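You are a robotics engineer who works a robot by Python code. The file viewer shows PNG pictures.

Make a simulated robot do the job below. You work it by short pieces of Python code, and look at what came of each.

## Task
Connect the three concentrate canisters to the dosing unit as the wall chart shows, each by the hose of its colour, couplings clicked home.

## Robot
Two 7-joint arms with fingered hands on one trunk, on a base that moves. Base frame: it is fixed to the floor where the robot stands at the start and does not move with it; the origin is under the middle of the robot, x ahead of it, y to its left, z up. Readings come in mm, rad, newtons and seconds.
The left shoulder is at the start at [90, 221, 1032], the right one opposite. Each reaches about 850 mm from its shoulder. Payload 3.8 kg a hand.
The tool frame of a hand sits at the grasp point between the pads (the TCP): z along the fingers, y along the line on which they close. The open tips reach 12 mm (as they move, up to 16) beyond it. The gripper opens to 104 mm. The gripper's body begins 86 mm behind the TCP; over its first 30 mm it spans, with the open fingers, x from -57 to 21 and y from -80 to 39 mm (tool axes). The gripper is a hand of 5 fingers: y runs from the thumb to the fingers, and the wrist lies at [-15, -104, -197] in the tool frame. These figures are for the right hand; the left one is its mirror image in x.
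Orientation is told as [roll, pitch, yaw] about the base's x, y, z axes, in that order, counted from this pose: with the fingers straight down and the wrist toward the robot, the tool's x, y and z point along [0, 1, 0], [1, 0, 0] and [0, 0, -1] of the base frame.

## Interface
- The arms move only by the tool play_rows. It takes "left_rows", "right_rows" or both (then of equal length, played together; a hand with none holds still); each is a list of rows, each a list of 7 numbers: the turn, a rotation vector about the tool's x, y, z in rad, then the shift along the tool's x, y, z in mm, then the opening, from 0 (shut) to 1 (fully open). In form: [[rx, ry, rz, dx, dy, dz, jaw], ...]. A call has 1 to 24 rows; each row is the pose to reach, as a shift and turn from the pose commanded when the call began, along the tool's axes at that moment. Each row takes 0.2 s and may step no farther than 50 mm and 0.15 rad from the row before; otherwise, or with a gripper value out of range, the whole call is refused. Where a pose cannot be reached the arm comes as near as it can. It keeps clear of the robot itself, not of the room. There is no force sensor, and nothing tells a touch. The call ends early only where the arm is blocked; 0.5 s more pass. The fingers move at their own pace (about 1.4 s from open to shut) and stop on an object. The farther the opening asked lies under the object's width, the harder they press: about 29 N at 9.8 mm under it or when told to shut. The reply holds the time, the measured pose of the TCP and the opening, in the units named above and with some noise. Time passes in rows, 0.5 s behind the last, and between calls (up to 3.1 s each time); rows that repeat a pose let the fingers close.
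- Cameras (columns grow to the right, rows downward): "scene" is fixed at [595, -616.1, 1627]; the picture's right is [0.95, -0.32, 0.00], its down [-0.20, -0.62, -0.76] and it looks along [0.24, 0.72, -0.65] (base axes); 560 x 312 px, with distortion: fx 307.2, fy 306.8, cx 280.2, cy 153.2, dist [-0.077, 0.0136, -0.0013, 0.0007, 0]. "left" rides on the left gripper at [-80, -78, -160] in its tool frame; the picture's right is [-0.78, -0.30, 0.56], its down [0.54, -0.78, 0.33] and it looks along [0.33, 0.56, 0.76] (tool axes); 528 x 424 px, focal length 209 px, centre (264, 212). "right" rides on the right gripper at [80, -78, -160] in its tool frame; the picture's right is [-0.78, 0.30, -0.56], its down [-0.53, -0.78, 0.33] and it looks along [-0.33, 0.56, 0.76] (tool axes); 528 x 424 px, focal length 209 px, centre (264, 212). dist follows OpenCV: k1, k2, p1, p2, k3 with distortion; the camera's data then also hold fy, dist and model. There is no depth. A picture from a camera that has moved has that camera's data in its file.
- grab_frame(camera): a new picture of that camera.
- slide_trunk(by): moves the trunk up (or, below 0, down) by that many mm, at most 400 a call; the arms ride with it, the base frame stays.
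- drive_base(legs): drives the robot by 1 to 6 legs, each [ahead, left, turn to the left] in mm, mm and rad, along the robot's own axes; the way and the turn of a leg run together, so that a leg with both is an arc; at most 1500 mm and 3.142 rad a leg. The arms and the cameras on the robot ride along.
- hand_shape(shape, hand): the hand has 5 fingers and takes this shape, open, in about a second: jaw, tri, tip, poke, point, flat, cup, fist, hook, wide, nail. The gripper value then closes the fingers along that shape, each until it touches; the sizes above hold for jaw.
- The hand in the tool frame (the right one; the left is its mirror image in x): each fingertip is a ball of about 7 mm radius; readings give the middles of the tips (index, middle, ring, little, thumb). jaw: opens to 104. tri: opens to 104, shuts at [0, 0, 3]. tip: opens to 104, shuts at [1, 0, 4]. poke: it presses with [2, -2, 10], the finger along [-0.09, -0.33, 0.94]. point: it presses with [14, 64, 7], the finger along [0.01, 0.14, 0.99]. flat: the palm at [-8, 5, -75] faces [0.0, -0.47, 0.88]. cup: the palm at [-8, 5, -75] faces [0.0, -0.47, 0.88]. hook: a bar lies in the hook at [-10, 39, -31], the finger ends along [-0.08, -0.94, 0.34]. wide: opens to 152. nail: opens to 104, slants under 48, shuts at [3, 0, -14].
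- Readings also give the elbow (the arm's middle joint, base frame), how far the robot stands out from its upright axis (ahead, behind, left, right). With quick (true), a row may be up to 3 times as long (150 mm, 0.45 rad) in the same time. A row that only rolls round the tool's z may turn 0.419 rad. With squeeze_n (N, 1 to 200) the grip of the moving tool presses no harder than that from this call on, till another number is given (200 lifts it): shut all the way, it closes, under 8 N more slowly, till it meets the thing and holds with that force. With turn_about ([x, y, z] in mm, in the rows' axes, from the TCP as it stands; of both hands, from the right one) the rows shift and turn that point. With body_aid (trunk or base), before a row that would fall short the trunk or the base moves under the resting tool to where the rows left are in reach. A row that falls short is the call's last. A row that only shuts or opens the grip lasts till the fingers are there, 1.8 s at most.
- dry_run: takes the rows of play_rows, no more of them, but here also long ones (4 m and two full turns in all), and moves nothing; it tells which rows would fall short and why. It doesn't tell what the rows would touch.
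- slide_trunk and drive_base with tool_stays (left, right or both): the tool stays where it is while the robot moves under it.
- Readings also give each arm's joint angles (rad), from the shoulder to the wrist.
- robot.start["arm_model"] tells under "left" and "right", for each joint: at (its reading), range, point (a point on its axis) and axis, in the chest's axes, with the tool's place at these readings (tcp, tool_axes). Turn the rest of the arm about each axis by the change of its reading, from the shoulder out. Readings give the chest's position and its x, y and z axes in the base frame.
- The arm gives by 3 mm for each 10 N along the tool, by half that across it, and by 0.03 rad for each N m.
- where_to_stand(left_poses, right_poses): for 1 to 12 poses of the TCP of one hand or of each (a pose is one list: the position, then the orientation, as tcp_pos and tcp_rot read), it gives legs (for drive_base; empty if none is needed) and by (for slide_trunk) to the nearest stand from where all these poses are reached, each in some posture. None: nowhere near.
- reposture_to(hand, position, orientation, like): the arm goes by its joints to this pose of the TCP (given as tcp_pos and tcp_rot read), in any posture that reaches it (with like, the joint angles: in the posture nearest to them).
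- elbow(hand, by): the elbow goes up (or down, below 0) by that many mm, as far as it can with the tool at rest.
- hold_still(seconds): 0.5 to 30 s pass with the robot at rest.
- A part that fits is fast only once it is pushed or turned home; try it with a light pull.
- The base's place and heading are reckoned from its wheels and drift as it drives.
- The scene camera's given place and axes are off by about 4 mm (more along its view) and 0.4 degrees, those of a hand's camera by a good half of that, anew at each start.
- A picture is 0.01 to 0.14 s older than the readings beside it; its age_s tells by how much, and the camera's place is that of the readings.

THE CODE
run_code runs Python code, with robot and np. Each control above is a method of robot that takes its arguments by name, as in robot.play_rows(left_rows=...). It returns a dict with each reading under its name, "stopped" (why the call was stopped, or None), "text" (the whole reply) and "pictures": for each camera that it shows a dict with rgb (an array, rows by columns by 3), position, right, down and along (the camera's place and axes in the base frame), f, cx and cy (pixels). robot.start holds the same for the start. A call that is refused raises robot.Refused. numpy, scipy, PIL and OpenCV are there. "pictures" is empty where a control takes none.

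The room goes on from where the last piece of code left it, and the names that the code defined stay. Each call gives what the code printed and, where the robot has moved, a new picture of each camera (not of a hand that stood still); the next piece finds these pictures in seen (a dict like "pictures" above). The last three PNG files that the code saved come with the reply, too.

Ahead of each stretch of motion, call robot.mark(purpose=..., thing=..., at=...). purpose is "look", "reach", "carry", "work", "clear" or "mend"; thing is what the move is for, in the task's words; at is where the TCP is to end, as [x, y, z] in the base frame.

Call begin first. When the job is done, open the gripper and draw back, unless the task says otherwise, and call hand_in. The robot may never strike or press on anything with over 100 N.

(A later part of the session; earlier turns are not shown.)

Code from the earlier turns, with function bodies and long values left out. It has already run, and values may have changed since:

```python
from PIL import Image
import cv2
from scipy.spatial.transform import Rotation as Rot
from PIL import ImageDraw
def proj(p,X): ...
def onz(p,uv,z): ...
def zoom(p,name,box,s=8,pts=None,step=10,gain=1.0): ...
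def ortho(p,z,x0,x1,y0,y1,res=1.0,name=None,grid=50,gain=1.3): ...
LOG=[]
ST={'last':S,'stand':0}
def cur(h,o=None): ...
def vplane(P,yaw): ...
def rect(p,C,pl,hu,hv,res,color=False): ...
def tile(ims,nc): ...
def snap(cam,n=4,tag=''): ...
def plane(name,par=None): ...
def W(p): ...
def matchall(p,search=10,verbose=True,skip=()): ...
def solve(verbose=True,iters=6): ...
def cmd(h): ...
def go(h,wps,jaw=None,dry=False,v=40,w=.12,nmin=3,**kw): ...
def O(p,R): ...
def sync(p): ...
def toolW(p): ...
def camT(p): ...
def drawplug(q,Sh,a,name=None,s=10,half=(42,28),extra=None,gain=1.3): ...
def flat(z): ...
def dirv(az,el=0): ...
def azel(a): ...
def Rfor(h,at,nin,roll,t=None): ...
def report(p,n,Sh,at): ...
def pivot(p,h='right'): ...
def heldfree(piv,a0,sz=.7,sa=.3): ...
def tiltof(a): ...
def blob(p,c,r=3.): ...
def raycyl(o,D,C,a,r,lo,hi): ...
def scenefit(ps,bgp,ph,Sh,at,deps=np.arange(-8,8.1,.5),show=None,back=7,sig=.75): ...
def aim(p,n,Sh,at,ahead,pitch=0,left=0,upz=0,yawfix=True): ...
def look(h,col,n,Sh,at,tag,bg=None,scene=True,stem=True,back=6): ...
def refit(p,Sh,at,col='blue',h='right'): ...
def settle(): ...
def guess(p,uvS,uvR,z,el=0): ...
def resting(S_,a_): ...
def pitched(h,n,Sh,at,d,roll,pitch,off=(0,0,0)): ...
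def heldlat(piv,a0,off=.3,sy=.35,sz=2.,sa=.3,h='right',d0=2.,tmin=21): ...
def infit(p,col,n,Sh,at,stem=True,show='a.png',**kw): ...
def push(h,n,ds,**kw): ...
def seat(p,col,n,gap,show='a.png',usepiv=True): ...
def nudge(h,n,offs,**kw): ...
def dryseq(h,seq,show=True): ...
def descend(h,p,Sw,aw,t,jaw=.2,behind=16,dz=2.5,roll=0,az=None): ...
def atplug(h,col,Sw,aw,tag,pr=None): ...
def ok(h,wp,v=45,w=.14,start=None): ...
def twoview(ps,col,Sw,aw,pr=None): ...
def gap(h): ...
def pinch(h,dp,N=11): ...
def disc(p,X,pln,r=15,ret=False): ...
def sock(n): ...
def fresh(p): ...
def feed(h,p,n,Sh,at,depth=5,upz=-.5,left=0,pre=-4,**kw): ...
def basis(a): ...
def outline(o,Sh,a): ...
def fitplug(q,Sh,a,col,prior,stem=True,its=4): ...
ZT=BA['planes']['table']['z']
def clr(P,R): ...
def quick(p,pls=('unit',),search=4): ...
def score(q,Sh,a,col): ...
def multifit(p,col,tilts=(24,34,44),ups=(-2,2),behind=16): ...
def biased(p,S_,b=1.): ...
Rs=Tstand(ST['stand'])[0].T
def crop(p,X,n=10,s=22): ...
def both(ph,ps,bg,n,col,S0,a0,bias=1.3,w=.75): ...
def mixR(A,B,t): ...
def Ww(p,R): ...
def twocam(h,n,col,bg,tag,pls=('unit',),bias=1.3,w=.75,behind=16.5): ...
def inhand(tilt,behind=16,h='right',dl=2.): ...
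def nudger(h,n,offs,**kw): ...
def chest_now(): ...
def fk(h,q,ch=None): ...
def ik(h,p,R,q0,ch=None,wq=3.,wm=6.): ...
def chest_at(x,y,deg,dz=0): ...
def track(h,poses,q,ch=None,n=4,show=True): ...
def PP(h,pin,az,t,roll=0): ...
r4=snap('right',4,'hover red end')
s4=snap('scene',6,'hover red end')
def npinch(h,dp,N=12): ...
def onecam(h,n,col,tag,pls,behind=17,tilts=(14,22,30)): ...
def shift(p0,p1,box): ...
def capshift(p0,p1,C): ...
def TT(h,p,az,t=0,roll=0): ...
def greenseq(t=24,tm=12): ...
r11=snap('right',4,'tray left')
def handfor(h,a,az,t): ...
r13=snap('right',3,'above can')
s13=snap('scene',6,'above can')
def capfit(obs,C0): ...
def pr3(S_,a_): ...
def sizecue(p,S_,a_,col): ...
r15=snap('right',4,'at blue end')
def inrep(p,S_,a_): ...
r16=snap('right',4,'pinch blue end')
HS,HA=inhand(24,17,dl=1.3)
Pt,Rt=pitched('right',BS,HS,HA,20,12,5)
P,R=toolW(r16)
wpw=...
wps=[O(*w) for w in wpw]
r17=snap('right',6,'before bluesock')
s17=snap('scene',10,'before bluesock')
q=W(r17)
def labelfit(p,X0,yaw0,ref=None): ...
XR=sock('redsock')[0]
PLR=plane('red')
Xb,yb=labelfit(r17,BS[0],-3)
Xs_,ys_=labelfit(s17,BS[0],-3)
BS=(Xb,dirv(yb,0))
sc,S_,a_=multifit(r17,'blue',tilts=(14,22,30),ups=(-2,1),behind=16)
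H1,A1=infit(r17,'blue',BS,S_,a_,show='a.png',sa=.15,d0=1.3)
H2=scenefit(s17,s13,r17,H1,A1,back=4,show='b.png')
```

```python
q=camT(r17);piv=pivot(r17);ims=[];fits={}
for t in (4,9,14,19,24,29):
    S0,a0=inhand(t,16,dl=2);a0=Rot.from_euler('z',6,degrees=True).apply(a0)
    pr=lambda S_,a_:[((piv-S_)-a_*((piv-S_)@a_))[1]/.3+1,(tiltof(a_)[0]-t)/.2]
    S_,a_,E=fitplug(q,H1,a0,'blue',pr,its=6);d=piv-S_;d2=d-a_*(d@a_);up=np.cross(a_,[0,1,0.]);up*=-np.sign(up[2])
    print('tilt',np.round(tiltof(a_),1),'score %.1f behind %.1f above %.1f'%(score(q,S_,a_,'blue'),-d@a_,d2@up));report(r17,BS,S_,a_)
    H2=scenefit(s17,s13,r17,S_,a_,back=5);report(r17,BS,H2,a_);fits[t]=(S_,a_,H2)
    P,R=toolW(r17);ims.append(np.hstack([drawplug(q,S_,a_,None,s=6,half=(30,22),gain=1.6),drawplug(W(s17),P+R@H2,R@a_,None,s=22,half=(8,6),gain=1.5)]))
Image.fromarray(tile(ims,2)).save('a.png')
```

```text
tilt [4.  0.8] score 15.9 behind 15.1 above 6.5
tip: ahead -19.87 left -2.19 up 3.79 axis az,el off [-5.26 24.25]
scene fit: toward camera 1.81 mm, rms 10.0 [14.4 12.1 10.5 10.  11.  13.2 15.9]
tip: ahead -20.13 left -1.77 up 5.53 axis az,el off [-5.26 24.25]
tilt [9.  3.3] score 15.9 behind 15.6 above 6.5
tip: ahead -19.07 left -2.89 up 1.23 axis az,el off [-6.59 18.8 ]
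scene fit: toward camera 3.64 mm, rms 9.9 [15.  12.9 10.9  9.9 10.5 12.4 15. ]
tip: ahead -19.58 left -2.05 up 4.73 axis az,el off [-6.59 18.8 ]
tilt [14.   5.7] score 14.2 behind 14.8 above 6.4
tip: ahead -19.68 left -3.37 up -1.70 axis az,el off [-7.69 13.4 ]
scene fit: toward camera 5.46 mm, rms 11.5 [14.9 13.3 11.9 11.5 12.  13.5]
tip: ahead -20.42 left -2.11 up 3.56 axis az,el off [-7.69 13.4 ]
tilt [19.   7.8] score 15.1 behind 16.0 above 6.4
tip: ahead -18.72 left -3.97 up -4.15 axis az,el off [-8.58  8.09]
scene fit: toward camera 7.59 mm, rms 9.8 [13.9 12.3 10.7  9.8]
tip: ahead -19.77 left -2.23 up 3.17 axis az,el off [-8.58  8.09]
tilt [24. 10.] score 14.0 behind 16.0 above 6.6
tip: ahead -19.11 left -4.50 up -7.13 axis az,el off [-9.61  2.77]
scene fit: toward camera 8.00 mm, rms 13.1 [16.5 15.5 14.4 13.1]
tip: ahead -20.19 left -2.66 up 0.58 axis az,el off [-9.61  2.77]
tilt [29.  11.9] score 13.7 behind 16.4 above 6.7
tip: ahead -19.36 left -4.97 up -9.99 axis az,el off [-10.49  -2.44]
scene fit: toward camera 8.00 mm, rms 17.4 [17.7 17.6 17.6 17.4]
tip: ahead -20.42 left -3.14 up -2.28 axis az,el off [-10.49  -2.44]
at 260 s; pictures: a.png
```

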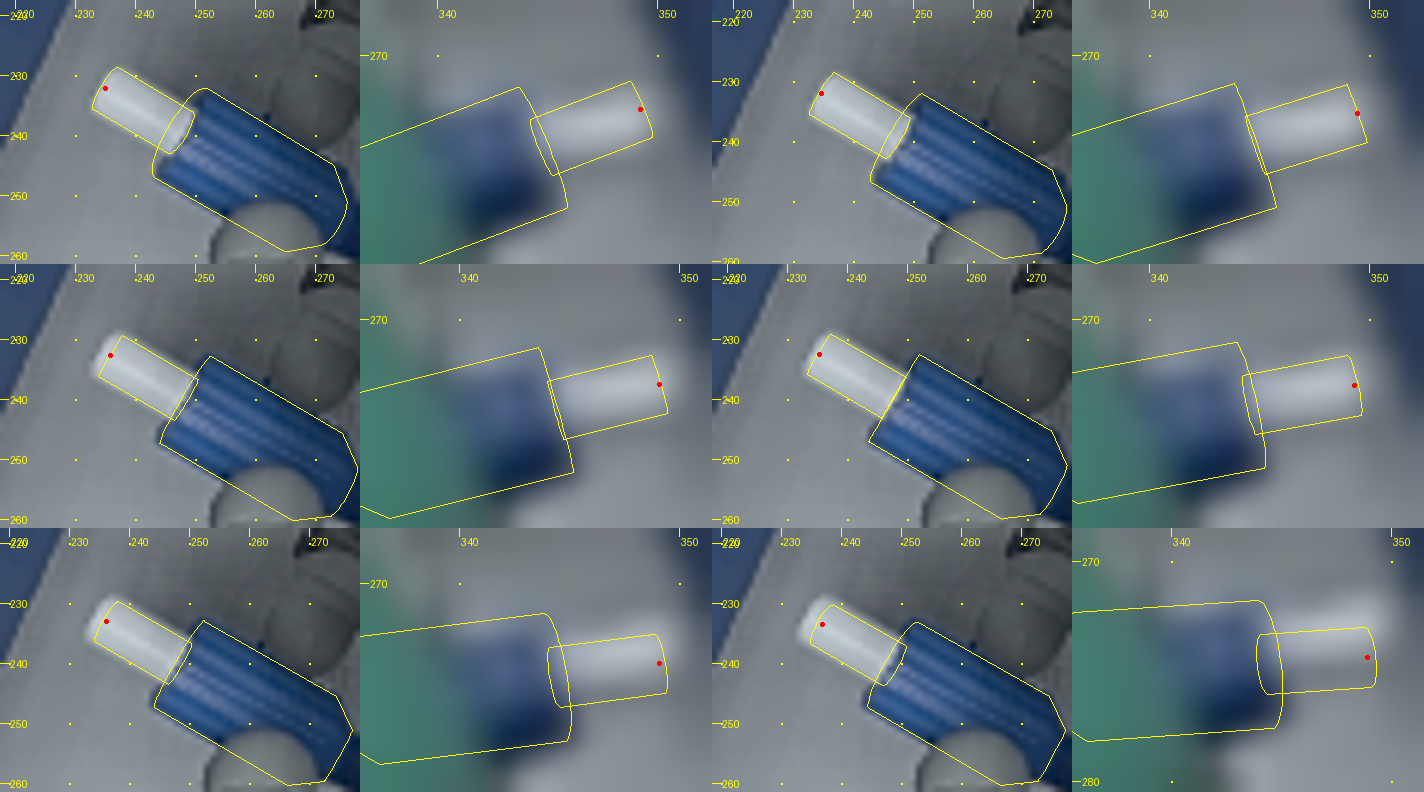

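```python
def aim2(p,n,tipH,at,ahead,pitch=0,yaw=0,left=0,upz=0):
    P,R=toolW(p);X,nin=sock(n) if isinstance(n,str) else n;az,el=azel(R@at);az0=azel(nin)[0];l_=np.cross([0,0,1.],nin)
    R2=Rot.from_rotvec(-l_*np.radians(pitch-el)).as_matrix()@Rot.from_euler('z',np.radians(az0+yaw-az)).as_matrix()@R
    return X+nin*ahead+l_*left+[0,0,upz]-R2@tipH,R2
Am=fits[14][1]*.7+fits[19][1]*.3;Am/=np.linalg.norm(Am)
tipH=biased(r17,(fits[14][2]+13*fits[14][1]+fits[19][2]+13*fits[19][1]+fits[9][2]+13*fits[9][1])/3,-1.3);report(r17,BS,tipH-13*Am,Am)
sync(r17);w=aim2(r17,BS,tipH,Am,-6,pitch=3,yaw=-3);print(w[0],clr(*w)[0])
robot.mark(purpose='carry',thing='blue hose coupling to the blue canister',at=[float(x) for x in O(*w)[0]])
go('right',[O(*w)],v=6,w=.06);print(ST['last']['right_fingertips'])
r18=snap('right',4,'before bluesock2');s18=snap('scene',8,'before bluesock2')
def scan(ph,ps,bg,n,col,S0,tilts,back=5):
    q=camT(ph);piv=pivot(ph,ph['cam']);ims=[];F={}
    for t in tilts:
        a0=Rot.from_euler('z',6,degrees=True).apply(inhand(t)[1])
        pr=lambda S_,a_:[((piv-S_)-a_*((piv-S_)@a_))[1]/.3+1,(tiltof(a_)[0]-t)/.2]
        S_,a_,E=fitplug(q,S0,a0,col,pr,its=6);d=piv-S_;d2=d-a_*(d@a_);up=np.cross(a_,[0,1,0.]);up*=-np.sign(up[2])
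        print('tilt',np.round(tiltof(a_),1),'score %.1f behind %.1f above %.1f'%(score(q,S_,a_,col),-d@a_,d2@up));report(ph,n,S_,a_)
        H2=scenefit(ps,bg,ph,S_,a_,back=back,deps=np.arange(-8,11,.5));report(ph,n,H2,a_);F[t]=(S_,a_,H2)
        P,R=toolW(ph);ims.append(np.hstack([drawplug(q,S_,a_,None,s=6,half=(30,22),gain=1.6),drawplug(W(ps),P+R@H2,R@a_,None,s=22,half=(8,6),gain=1.5,extra=np.array([proj(W(ps),n[0])]))]))
    Image.fromarray(tile(ims,2)).save('a.png');return F
F=scan(r18,s18,s13,BS,'blue',fits[14][0],(5,10,15,20))
```

```text
tip: ahead -19.68 left -2.44 up 2.58 axis az,el off [-7.96 11.81]
[ 879.42 -275.58  835.42] [ 900. -235. 1037.]
right at [ 884.2 -266.8  836.9] err [0.16 0.97 1.48] rot err mrad [  3.81 -10.77  -4.75] w 9.4 elbow [652.4, -212.8, 1329.5]
[[3.0, 11.2, -12.9], [-8.4, -2.8, -57.4], [-24.4, -4.7, -65.0], [-37.2, -5.5, -69.6], [2.5, -14.2, -14.6]]
tilt [5.  1.5] score 16.4 behind 16.1 above 5.1
tip: ahead -6.70 left -0.21 up 3.66 axis az,el off [-0.92 14.71]
scene fit: toward camera 0.47 mm, rms 11.1 [18.5 15.  12.2 11.1 12.4 15.4 19.2]
tip: ahead -6.71 left -0.11 up 4.13 axis az,el off [-0.92 14.71]
tilt [10.   4.1] score 16.5 behind 16.5 above 5.1
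tip: ahead -6.21 left -0.87 up 0.88 axis az,el off [-2.21  9.26]
scene fit: toward camera 2.75 mm, rms 8.8 [16.6 12.9  9.6  8.8 11.3 15.4 19.6]
tip: ahead -6.26 left -0.27 up 3.56 axis az,el off [-2.21  9.26]
tilt [15.   6.3] score 16.5 behind 17.1 above 5.1
tip: ahead -5.76 left -1.44 up -1.82 axis az,el off [-3.22  3.9 ]
scene fit: toward camera 4.84 mm, rms 7.5 [17.  12.8  8.9  7.5 10.1 14.3 19. ]
tip: ahead -5.85 left -0.38 up 2.91 axis az,el off [-3.22  3.9 ]
tilt [20.   8.5] score 16.9 behind 17.2 above 5.0
tip: ahead -6.04 left -1.96 up -4.58 axis az,el off [-4.18 -1.42]
scene fit: toward camera 7.10 mm, rms 7.7 [17.8 13.9 10.   7.7  9.3 13.6 18.4]
tip: ahead -6.16 left -0.42 up 2.36 axis az,el off [-4.18 -1.42]
at 263 s; pictures: scene, right, a.png
```

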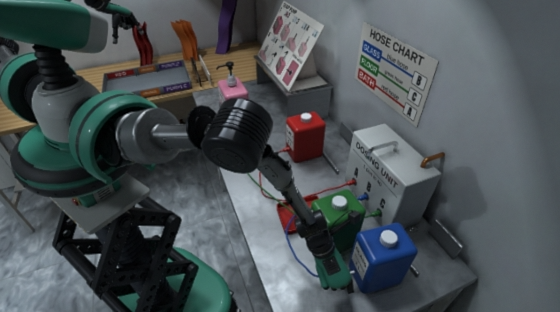

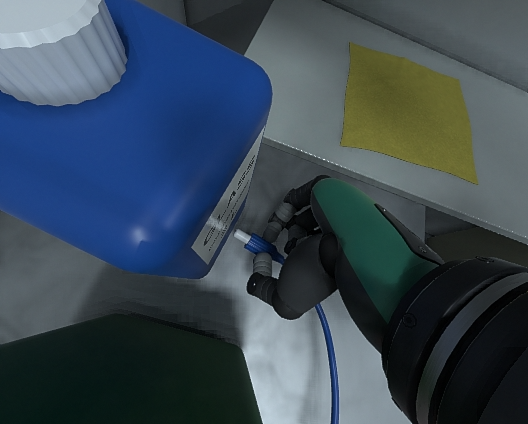

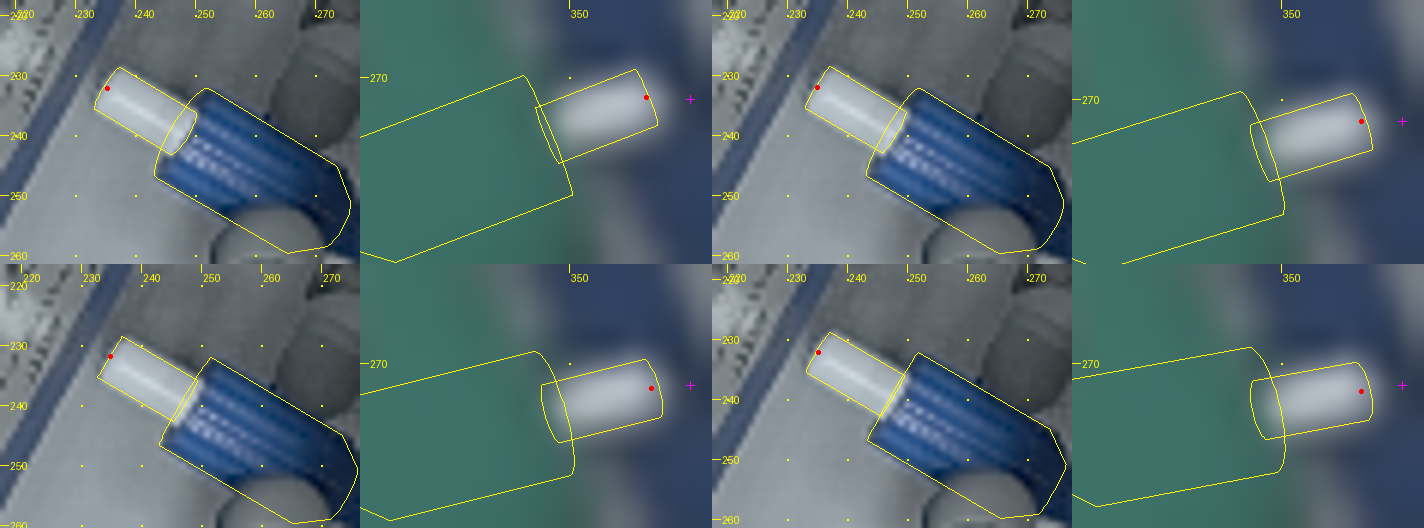

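```python
print(O(*toolW(r18))[0]-cmd('right')[0]);sync(r18)
robot.mark(purpose='work',thing='blue hose coupling into the blue canister',at=[float(x) for x in cmd('right')[0]+22*Rs@BS[1]])
nudger('right',BS,[(1.5,.6,-1.2),(3.5,.6,-1.6),(6,.6,-1.6),(8.5,.6,-1.5),(10.3,.6,-1.3)])
r19=snap('right',4,'in bluesock');s19=snap('scene',8,'in bluesock')
for g in (9,12): S_,a_=seat(r19,'blue',BS,g,show='a.png' if g==9 else None)
print('in hand shift',S_-F[15][2],'can',capshift(s17,s19,np.array([978.,-282,987.5])))
c=proj(W(s19),BS[0]).round().astype(int)
Image.fromarray(np.hstack([np.array(zoom(p,None,(c[0]-14,c[1]-10,c[0]+10,c[1]+12),s=20,gain=1.3,pts=[proj(W(s19),BS[0]-k*BS[1]) for k in (0,5,10)])) for p in (s19,s18)])).save('b.png')
```

```text
[-0.3  -0.23  2.08]
right at [ 893.  -266.7  835.2] err [-1.05  1.19 -1.  ] rot err mrad [ 0.93 -0.66 -3.56] w 9.4 elbow [651.8, -211.4, 1325.9]
give along -1.1 left 1.1 up -1.0 [3.0, 11.2, -12.9] [2.1, -13.7, -14.9] t 264.2
gap to face 13.37, left 1.02 up -3.00 axis off [-2.81 12.36] pinch: ahead -28.2 left 0.5 up -1.0
gap to face 13.40, left 1.01 up -3.01 axis off [-2.84 12.37] pinch: ahead -28.2 left 0.5 up -1.0
in hand shift [-3.57  1.2   1.58] can [0.07 0.04 0.  ]
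at 264 s; pictures: scene, right, a.png, b.png
```

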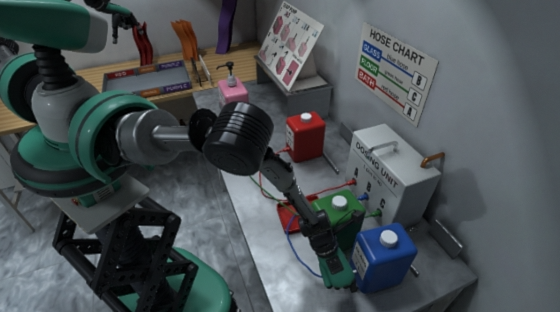

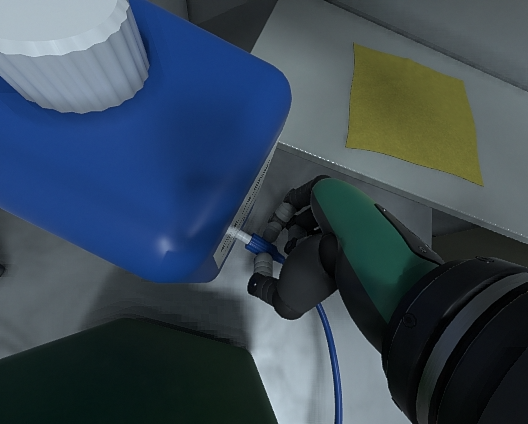

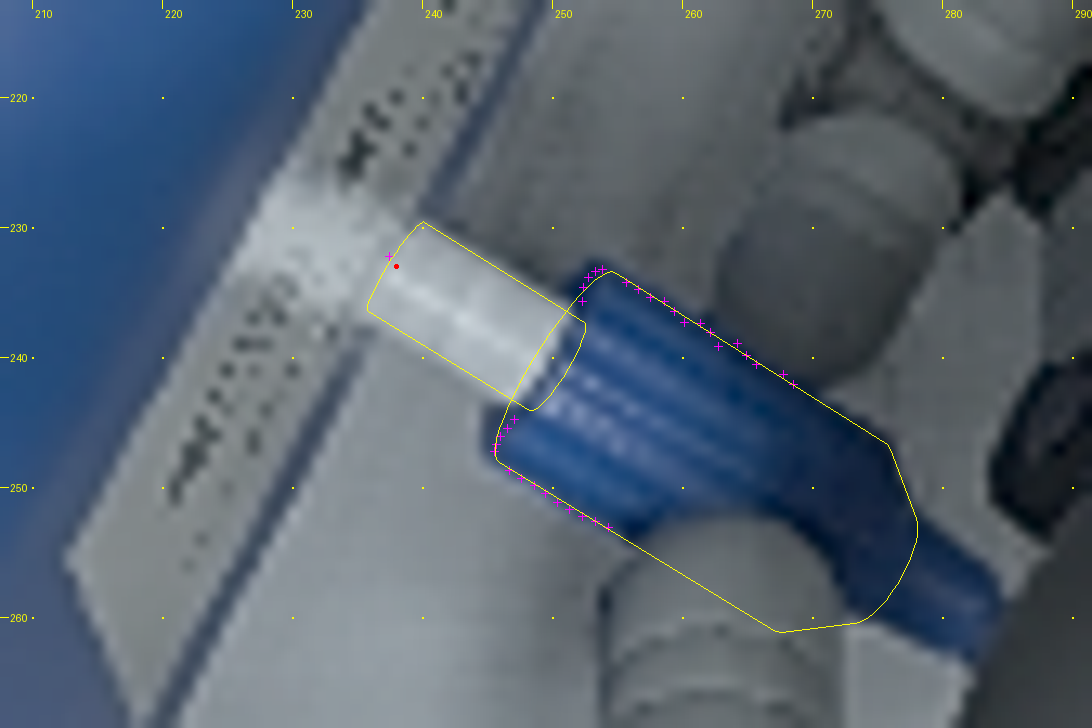

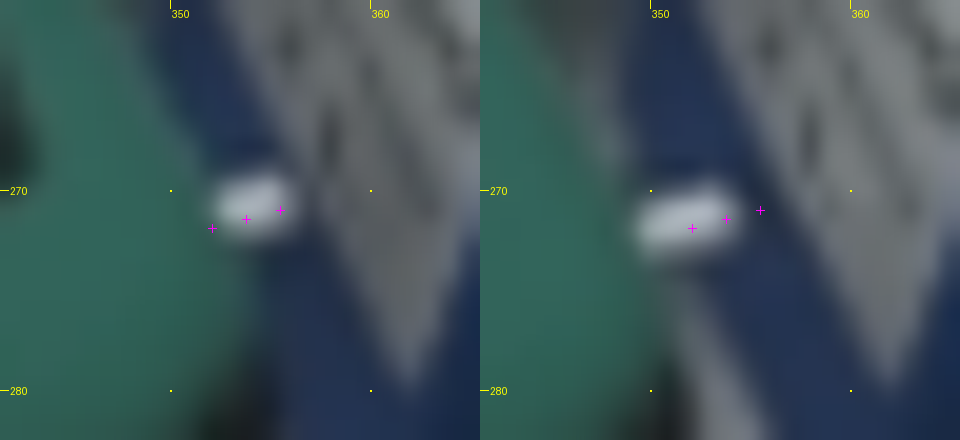

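```python
nudger('right',BS,[(.3,-.7,1.2),(1.5,-1,2),(4,-1,2.2,0,.5),(7,-1,2,0,1.5),(10,-1,1.7,0,2.5)],squeeze_n=30)
r19=snap('right',3,'pushed bluesock');s19=snap('scene',6,'pushed bluesock');dC=capshift(s17,s19,np.array([978.,-282,987.5]));print('can',dC)
for g in (5,8,11): S_,a_=seat(r19,'blue',(BS[0]+dC,BS[1]),g,show='a.png' if g==8 else None)
Image.fromarray(np.hstack([np.array(zoom(p,None,(c[0]-14,c[1]-10,c[0]+10,c[1]+12),s=20,gain=1.3,pts=[proj(W(s19),BS[0]-k*BS[1]) for k in (0,5,10)])) for p in (s19,s18)])).save('b.png')
```

```text
right at [ 899.8 -269.4  837.9] err [-4.81 -0.   -0.15] rot err mrad [ 1.18  3.85 -2.42] w 7.6 elbow [654.5, -212.3, 1319.9]
give along -4.8 left -0.2 up -0.2 [3.0, 11.2, -12.9] [0.8, -14.2, -14.7] t 265.8
can [ 3.46 -0.12  0.  ]
gap to face 4.98, left -0.35 up -1.10 axis off [ 1.54 12.28] pinch: ahead -24.5 left -1.7 up -0.8
gap to face 9.91, left -0.42 up -2.08 axis off [ 1.84 11.66] pinch: ahead -24.5 left -1.7 up -0.8
gap to face 9.91, left -0.42 up -2.08 axis off [ 1.83 11.67] pinch: ahead -24.5 left -1.7 up -0.8
at 266 s; pictures: scene, right, a.png, b.png
```

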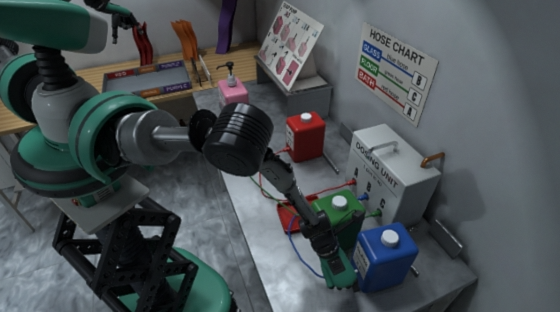

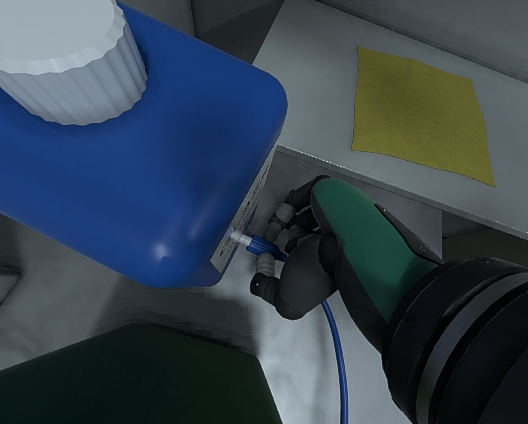

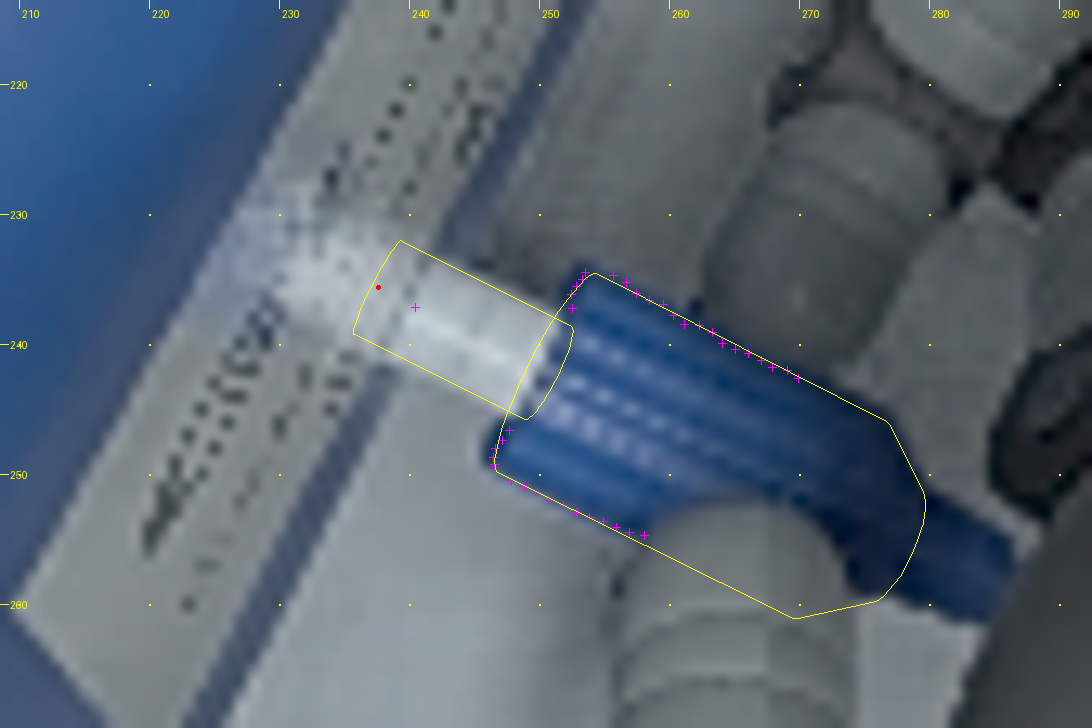

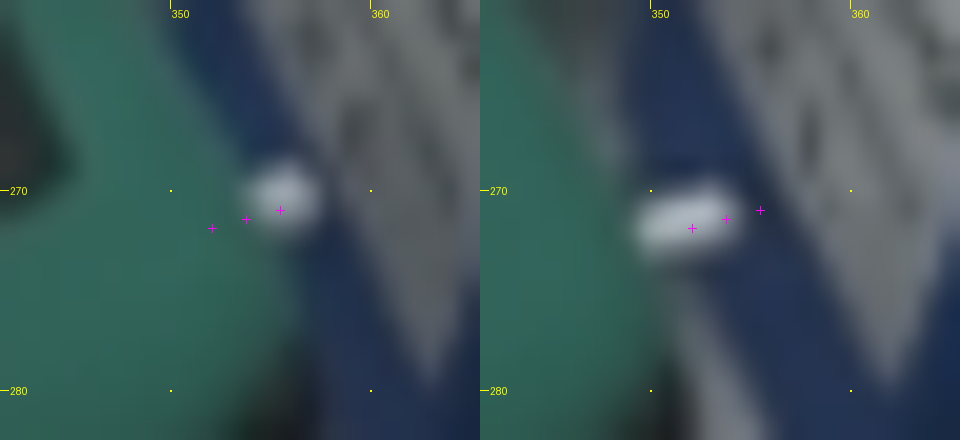

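```python
print(O(*toolW(r19))[0]-cur('right')[0],onz(W(r19),(0,0),ZT))
nudger('right',BS,[(.5,.7,1),(2.5,1,1.6),(5.5,1.1,1.8,0,1),(8.5,1.2,1.8,0,2),(11,1.2,1.8,0,3)])
r19=snap('right',3,'pushed bluesock2');s19=snap('scene',6,'pushed bluesock2');dC=capshift(s17,s19,np.array([978.,-282,987.5]));print('can',dC,O(*toolW(r19))[0]-cur('right')[0])
for g in (2,5,8): S_,a_=seat(r19,'blue',(BS[0]+dC,BS[1]),g,show='a.png' if g==5 else None)
```

```text
[ 0.24 -0.37 -1.99] [1364.96 -468.49  800.58]
right at [ 914.6 -268.5  837.1] err [-1.78  0.25 -2.96] rot err mrad [-1.6  11.99 -1.26] w 7.0 elbow [655.1, -217.3, 1315.8]
give along -1.8 left 0.2 up -3.0 [3.0, 11.2, -12.9] [0.3, -13.1, -14.2] t 267.1
can [16.98 -0.18  0.  ] [-0.4  -0.68  0.09]
gap to face 2.00, left 0.07 up -0.45 axis off [ 1.68 11.71] pinch: ahead -24.6 left -1.6 up -0.2
gap to face 4.99, left -0.03 up -1.09 axis off [ 1.57 11.91] pinch: ahead -24.6 left -1.6 up -0.2
gap to face 8.94, left -0.12 up -1.87 axis off [ 1.84 11.52] pinch: ahead -24.6 left -1.6 up -0.2
at 267 s; pictures: scene, right, a.png
```

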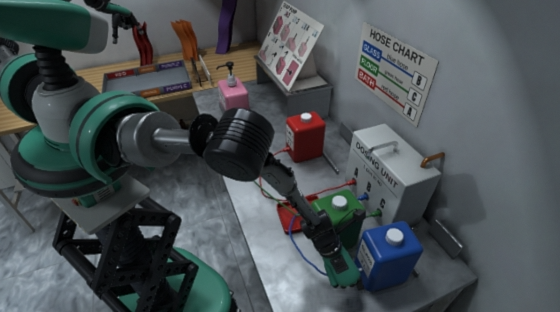

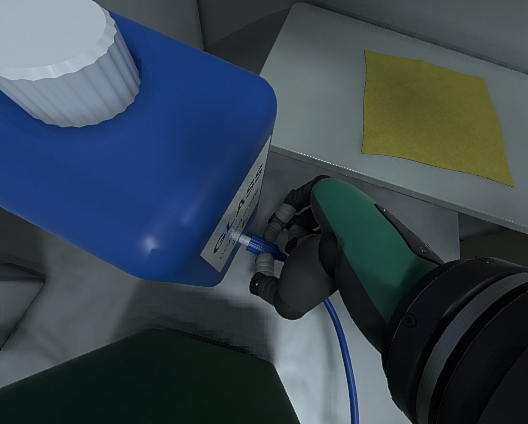

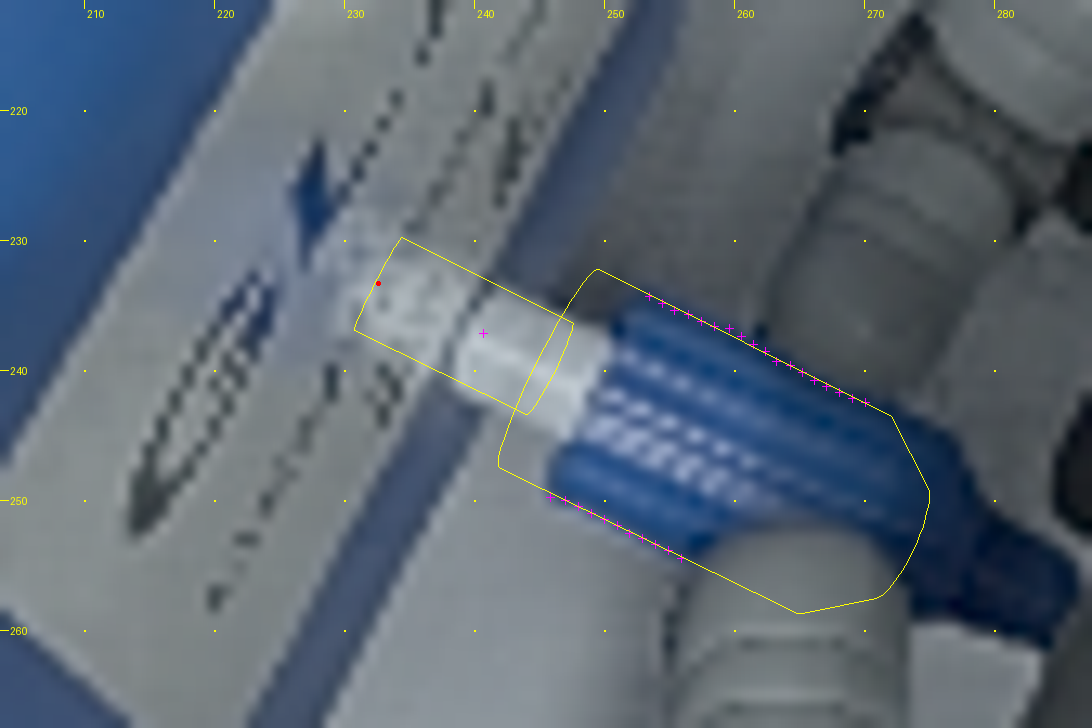

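```python
ims=[]
for p in (r13,r11,LOG[74],r19):
    im=ortho(W(p),ZT,1000,1130,-400,-150,res=.5,grid=20,gain=1.7);d=ImageDraw.Draw(im);nb=BS[1];lb=np.cross([0,0,1.],nb)
    Cc_=BS[0]+dC+65*nb;cs=[Cc_+sx_*65*nb+sy_*50*lb for sx_,sy_ in((-1,-1),(1,-1),(1,1),(-1,1))]
    d.line([((-150-c_[1])/.5,(1130-c_[0])/.5) for c_ in cs],fill=(0,255,255));ims.append(np.array(im))
Image.fromarray(tile(ims,2)).save('a.png');zoom(s19,'b.png',(335,205,435,305),s=9,gain=1.6)
```

```text
at 267 s; pictures: a.png, b.png
```

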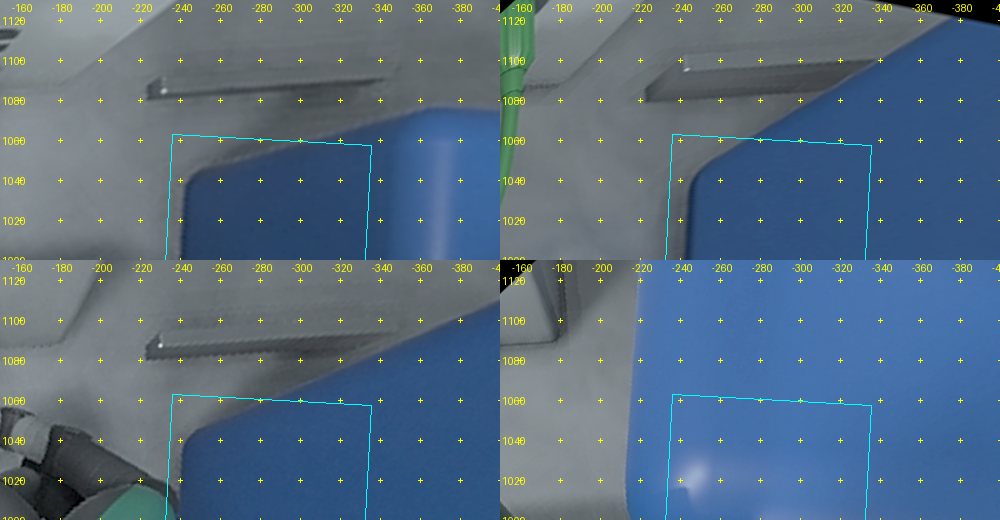

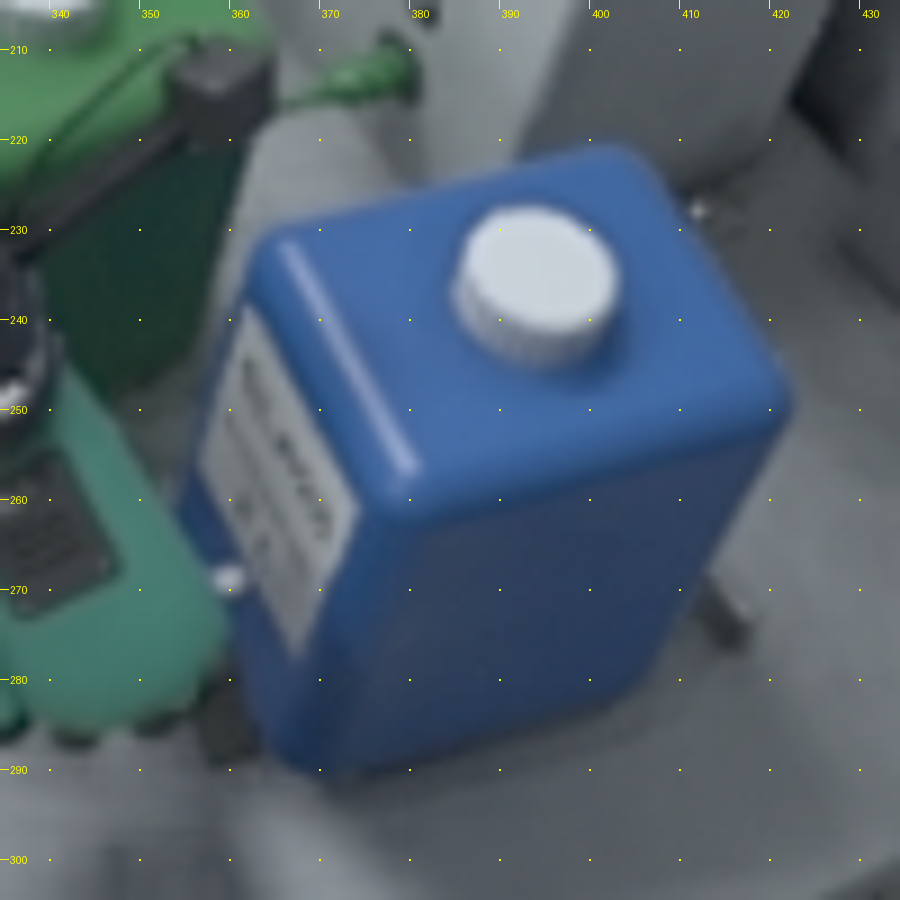

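```python
nudger('right',BS,[(1,0,-1.6),(4,0,-2.3),(8,0,-2.4),(12,0,-2.4),(16,0,-2.4),(20,.2,-2.4),(23.5,.4,-2.4),(26,.6,-2.4)])
r19=snap('right',3,'pushed bluesock3');s19=snap('scene',6,'pushed bluesock3')
def capshift2(p0,p1,C,g):
    u=proj(W(p0),C);k=u.round().astype(int);k2=np.round(proj(W(p0),C+g)-u).astype(int)
    a=p0['rgb'][k[1]-10:k[1]+13,k[0]-12:k[0]+13].astype(np.float32).mean(2);b=p1['rgb'][k[1]+k2[1]-10:k[1]+k2[1]+13,k[0]+k2[0]-12:k[0]+k2[0]+13].astype(np.float32).mean(2)
    M=np.eye(2,3,dtype=np.float32);_,M=cv2.findTransformECC(a,b,M,cv2.MOTION_TRANSLATION,(3,100,1e-5),None,1);return onz(W(p0),u+k2+M[:,2],C[2])-C
dC=capshift2(s17,s19,np.array([978.,-282,987.5]),np.array([34.,0,0]));print('can',dC,O(*toolW(r19))[0]-cur('right')[0])
Xl,yl=labelfit(s19,BS[0]+dC+[.5,-.2,0],-3.2);print(Xl,yl)
for g in (2,5,8): S_,a_=seat(r19,'blue',(BS[0]+dC,BS[1]),g,show='a.png' if g==8 else None)
```

```text
right at [ 934.1 -272.7  835.7] err [-8.28 -3.31 -1.96] rot err mrad [ 0.61  7.2  -1.33] w 7.1 elbow [655.1, -219.6, 1301.7]
give along -8.1 left -3.7 up -2.0 [3.0, 11.2, -12.9] [0.3, -13.1, -14.2] t 269.3
can [34.95 -2.7   0.  ] [ 1.28 -0.54  0.14]
label [ 0.72 -0.74  0.86] 0.8497417091631893
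[ 949.19 -282.41  850.2 ] -2.3448822982668256
gap to face 2.04, left -0.63 up -0.09 axis off [8.37 2.96] pinch: ahead -21.4 left -3.1 up -1.5
gap to face 7.21, left -1.50 up -1.39 axis off [ 4.85 11.1 ] pinch: ahead -21.4 left -3.1 up -1.5
gap to face 7.20, left -1.51 up -1.38 axis off [ 4.84 11.1 ] pinch: ahead -21.4 left -3.1 up -1.5
at 269 s; pictures: scene, right, a.png
```

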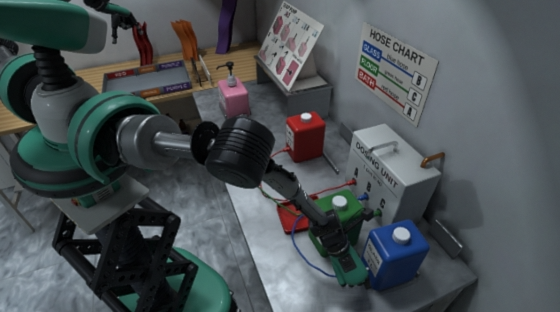

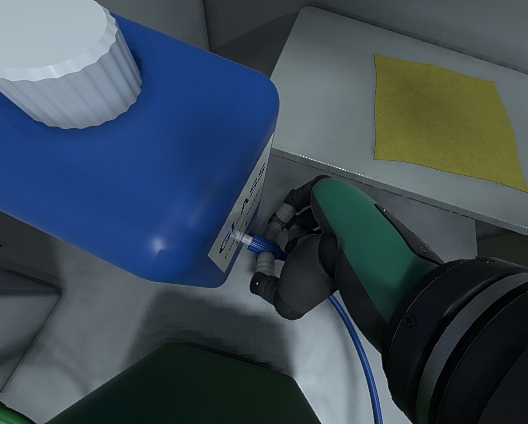

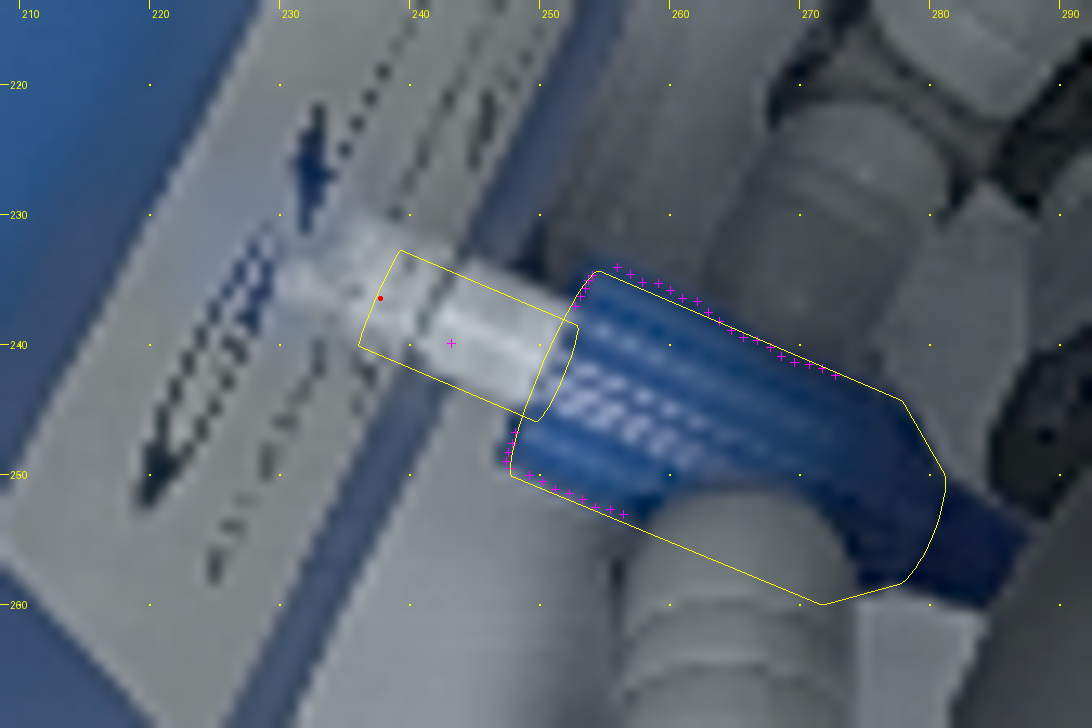

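```python
import inspect
print(BS, cmd('right')[0], cur('right')[0])
p=snap('right',3,'blue mid');s=snap('scene',4)
from PIL import Image
Image.fromarray(p['rgb']).resize((1056,848),Image.LANCZOS).save('a.png')
Image.fromarray(s['rgb']).resize((1680,936),Image.LANCZOS).save('b.png')
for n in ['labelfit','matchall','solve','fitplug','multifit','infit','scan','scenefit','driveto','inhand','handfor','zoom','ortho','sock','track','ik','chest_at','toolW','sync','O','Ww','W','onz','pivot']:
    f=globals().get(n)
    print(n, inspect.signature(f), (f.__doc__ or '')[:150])
```

```text
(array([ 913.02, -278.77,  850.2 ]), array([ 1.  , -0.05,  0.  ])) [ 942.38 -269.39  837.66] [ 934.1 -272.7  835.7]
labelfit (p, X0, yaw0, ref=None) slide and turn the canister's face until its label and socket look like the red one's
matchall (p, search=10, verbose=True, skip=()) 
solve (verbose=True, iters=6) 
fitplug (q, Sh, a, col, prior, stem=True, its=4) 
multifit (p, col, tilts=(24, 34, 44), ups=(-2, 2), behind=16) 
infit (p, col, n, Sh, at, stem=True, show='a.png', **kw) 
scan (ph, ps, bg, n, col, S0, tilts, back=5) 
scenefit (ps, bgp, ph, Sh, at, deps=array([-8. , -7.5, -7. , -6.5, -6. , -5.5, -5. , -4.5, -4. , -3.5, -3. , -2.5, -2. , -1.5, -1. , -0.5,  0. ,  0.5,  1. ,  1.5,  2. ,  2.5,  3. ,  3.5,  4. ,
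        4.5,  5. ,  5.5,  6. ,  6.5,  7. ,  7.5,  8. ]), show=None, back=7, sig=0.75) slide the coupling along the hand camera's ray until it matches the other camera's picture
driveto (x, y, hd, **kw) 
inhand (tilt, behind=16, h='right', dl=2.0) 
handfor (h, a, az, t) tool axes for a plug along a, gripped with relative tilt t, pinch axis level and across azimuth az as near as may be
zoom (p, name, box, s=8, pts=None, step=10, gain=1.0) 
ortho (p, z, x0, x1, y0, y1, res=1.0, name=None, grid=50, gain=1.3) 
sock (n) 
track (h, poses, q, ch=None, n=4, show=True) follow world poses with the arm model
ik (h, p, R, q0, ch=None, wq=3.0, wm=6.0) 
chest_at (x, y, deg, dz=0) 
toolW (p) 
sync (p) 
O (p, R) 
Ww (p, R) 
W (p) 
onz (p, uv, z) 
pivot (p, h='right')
at 269 s; pictures: a.png, b.png
```

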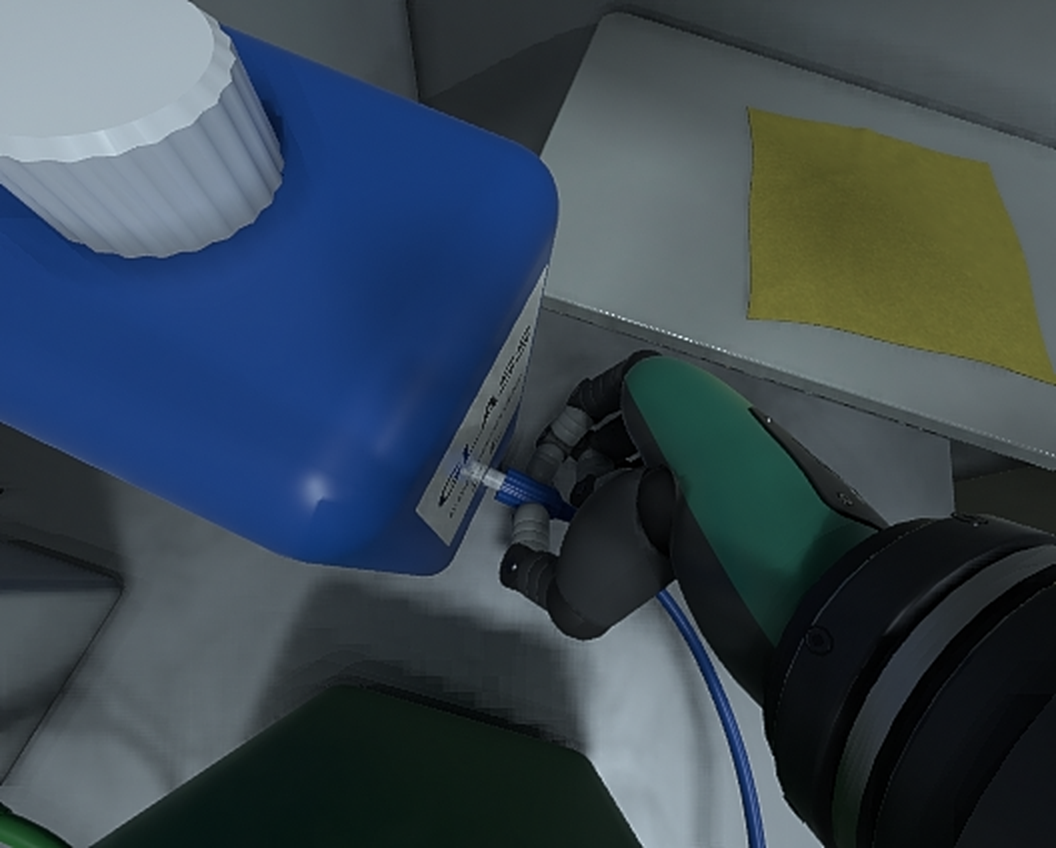

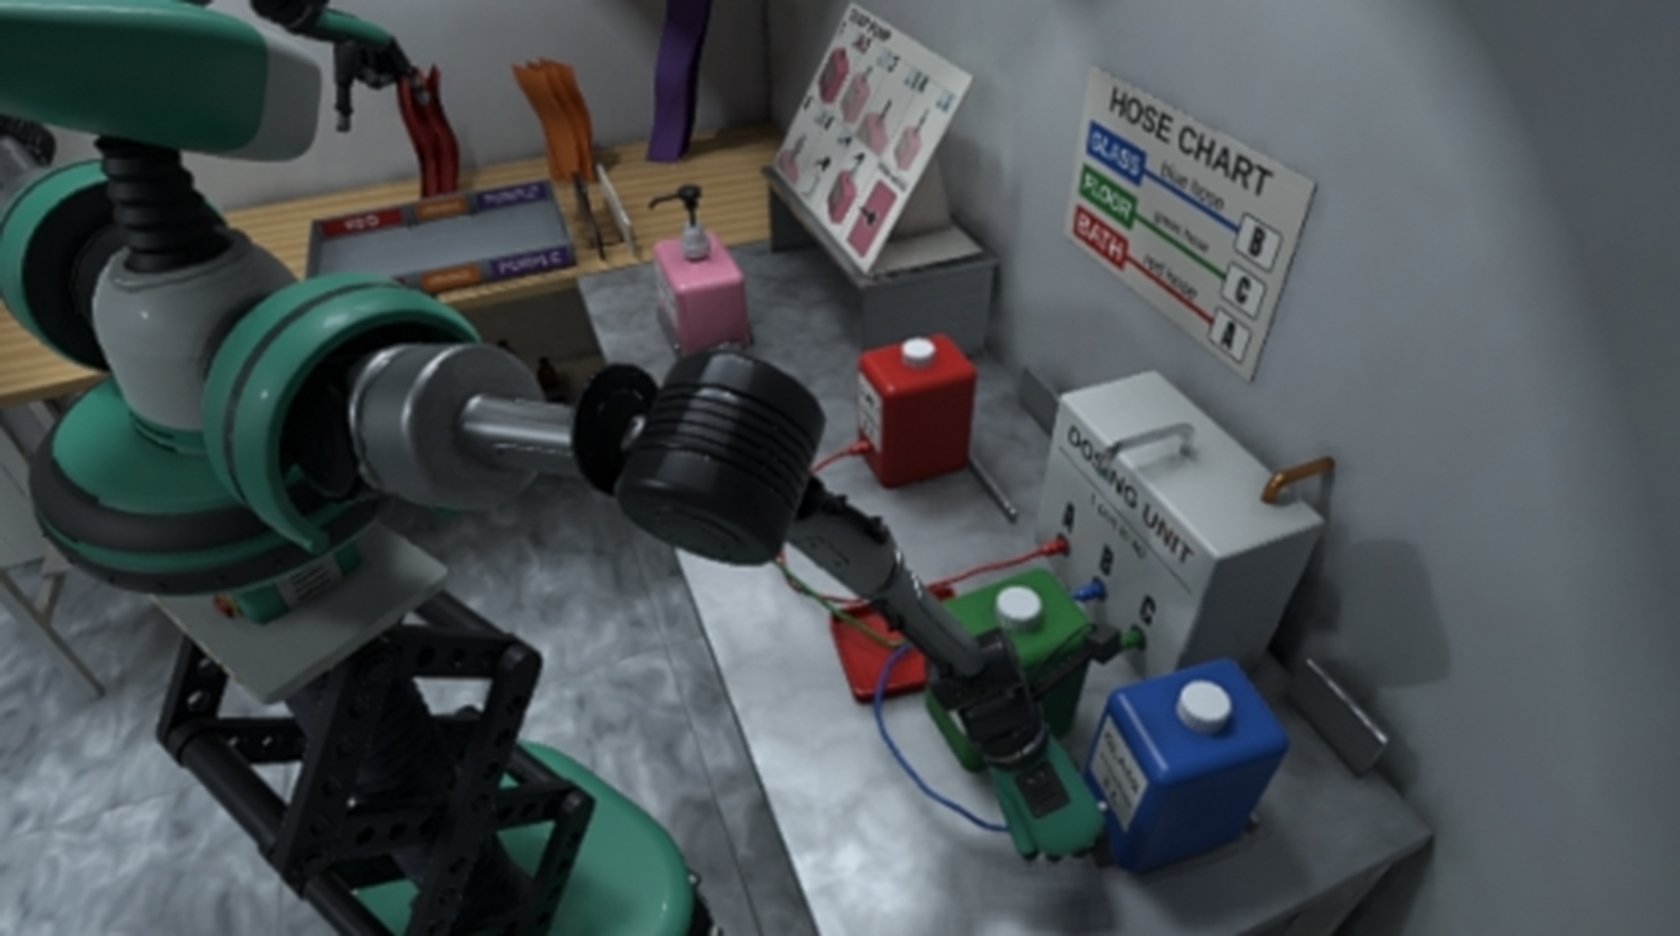

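```python
robot.mark(purpose='work',thing='blue hose coupling into the blue canister',at=list(cmd('right')[0]+[8,3,0]))
o=nudger('right',BS,[(0.5,1.5,0),(1.5,3,0),(3,3.5,0),(4.5,3.5,0),(6,3.5,0)],squeeze_n=30)
p=snap('right',3,'blue push');s=snap('scene',4);matchall(p,5,False,skip=('red',));solve(False,iters=3)
dC=capshift2(s17,s,np.array([978.,-282,987.5]),np.array([36,-3,0.]));print('dC',dC)
_=seat(p,'blue',(BS[0]+dC,BS[1]),5)
```

```text
right at [ 936.4 -271.6  835.7] err [-12.14  -5.42  -1.96] rot err mrad [ 1.56  9.19 -8.89] w 7.8 elbow [656.1, -221.5, 1299.0]
give along -11.9 left -6.0 up -2.0 [3.4, 12.1, -13.5] [-0.3, -12.6, -16.2] t 270.5
dC [34.93 -2.69  0.  ]
gap to face 7.39, left -1.52 up -0.90 axis off [5.53 7.24] pinch: ahead -20.6 left -3.0 up -0.5
at 271 s; pictures: scene, a.png
```

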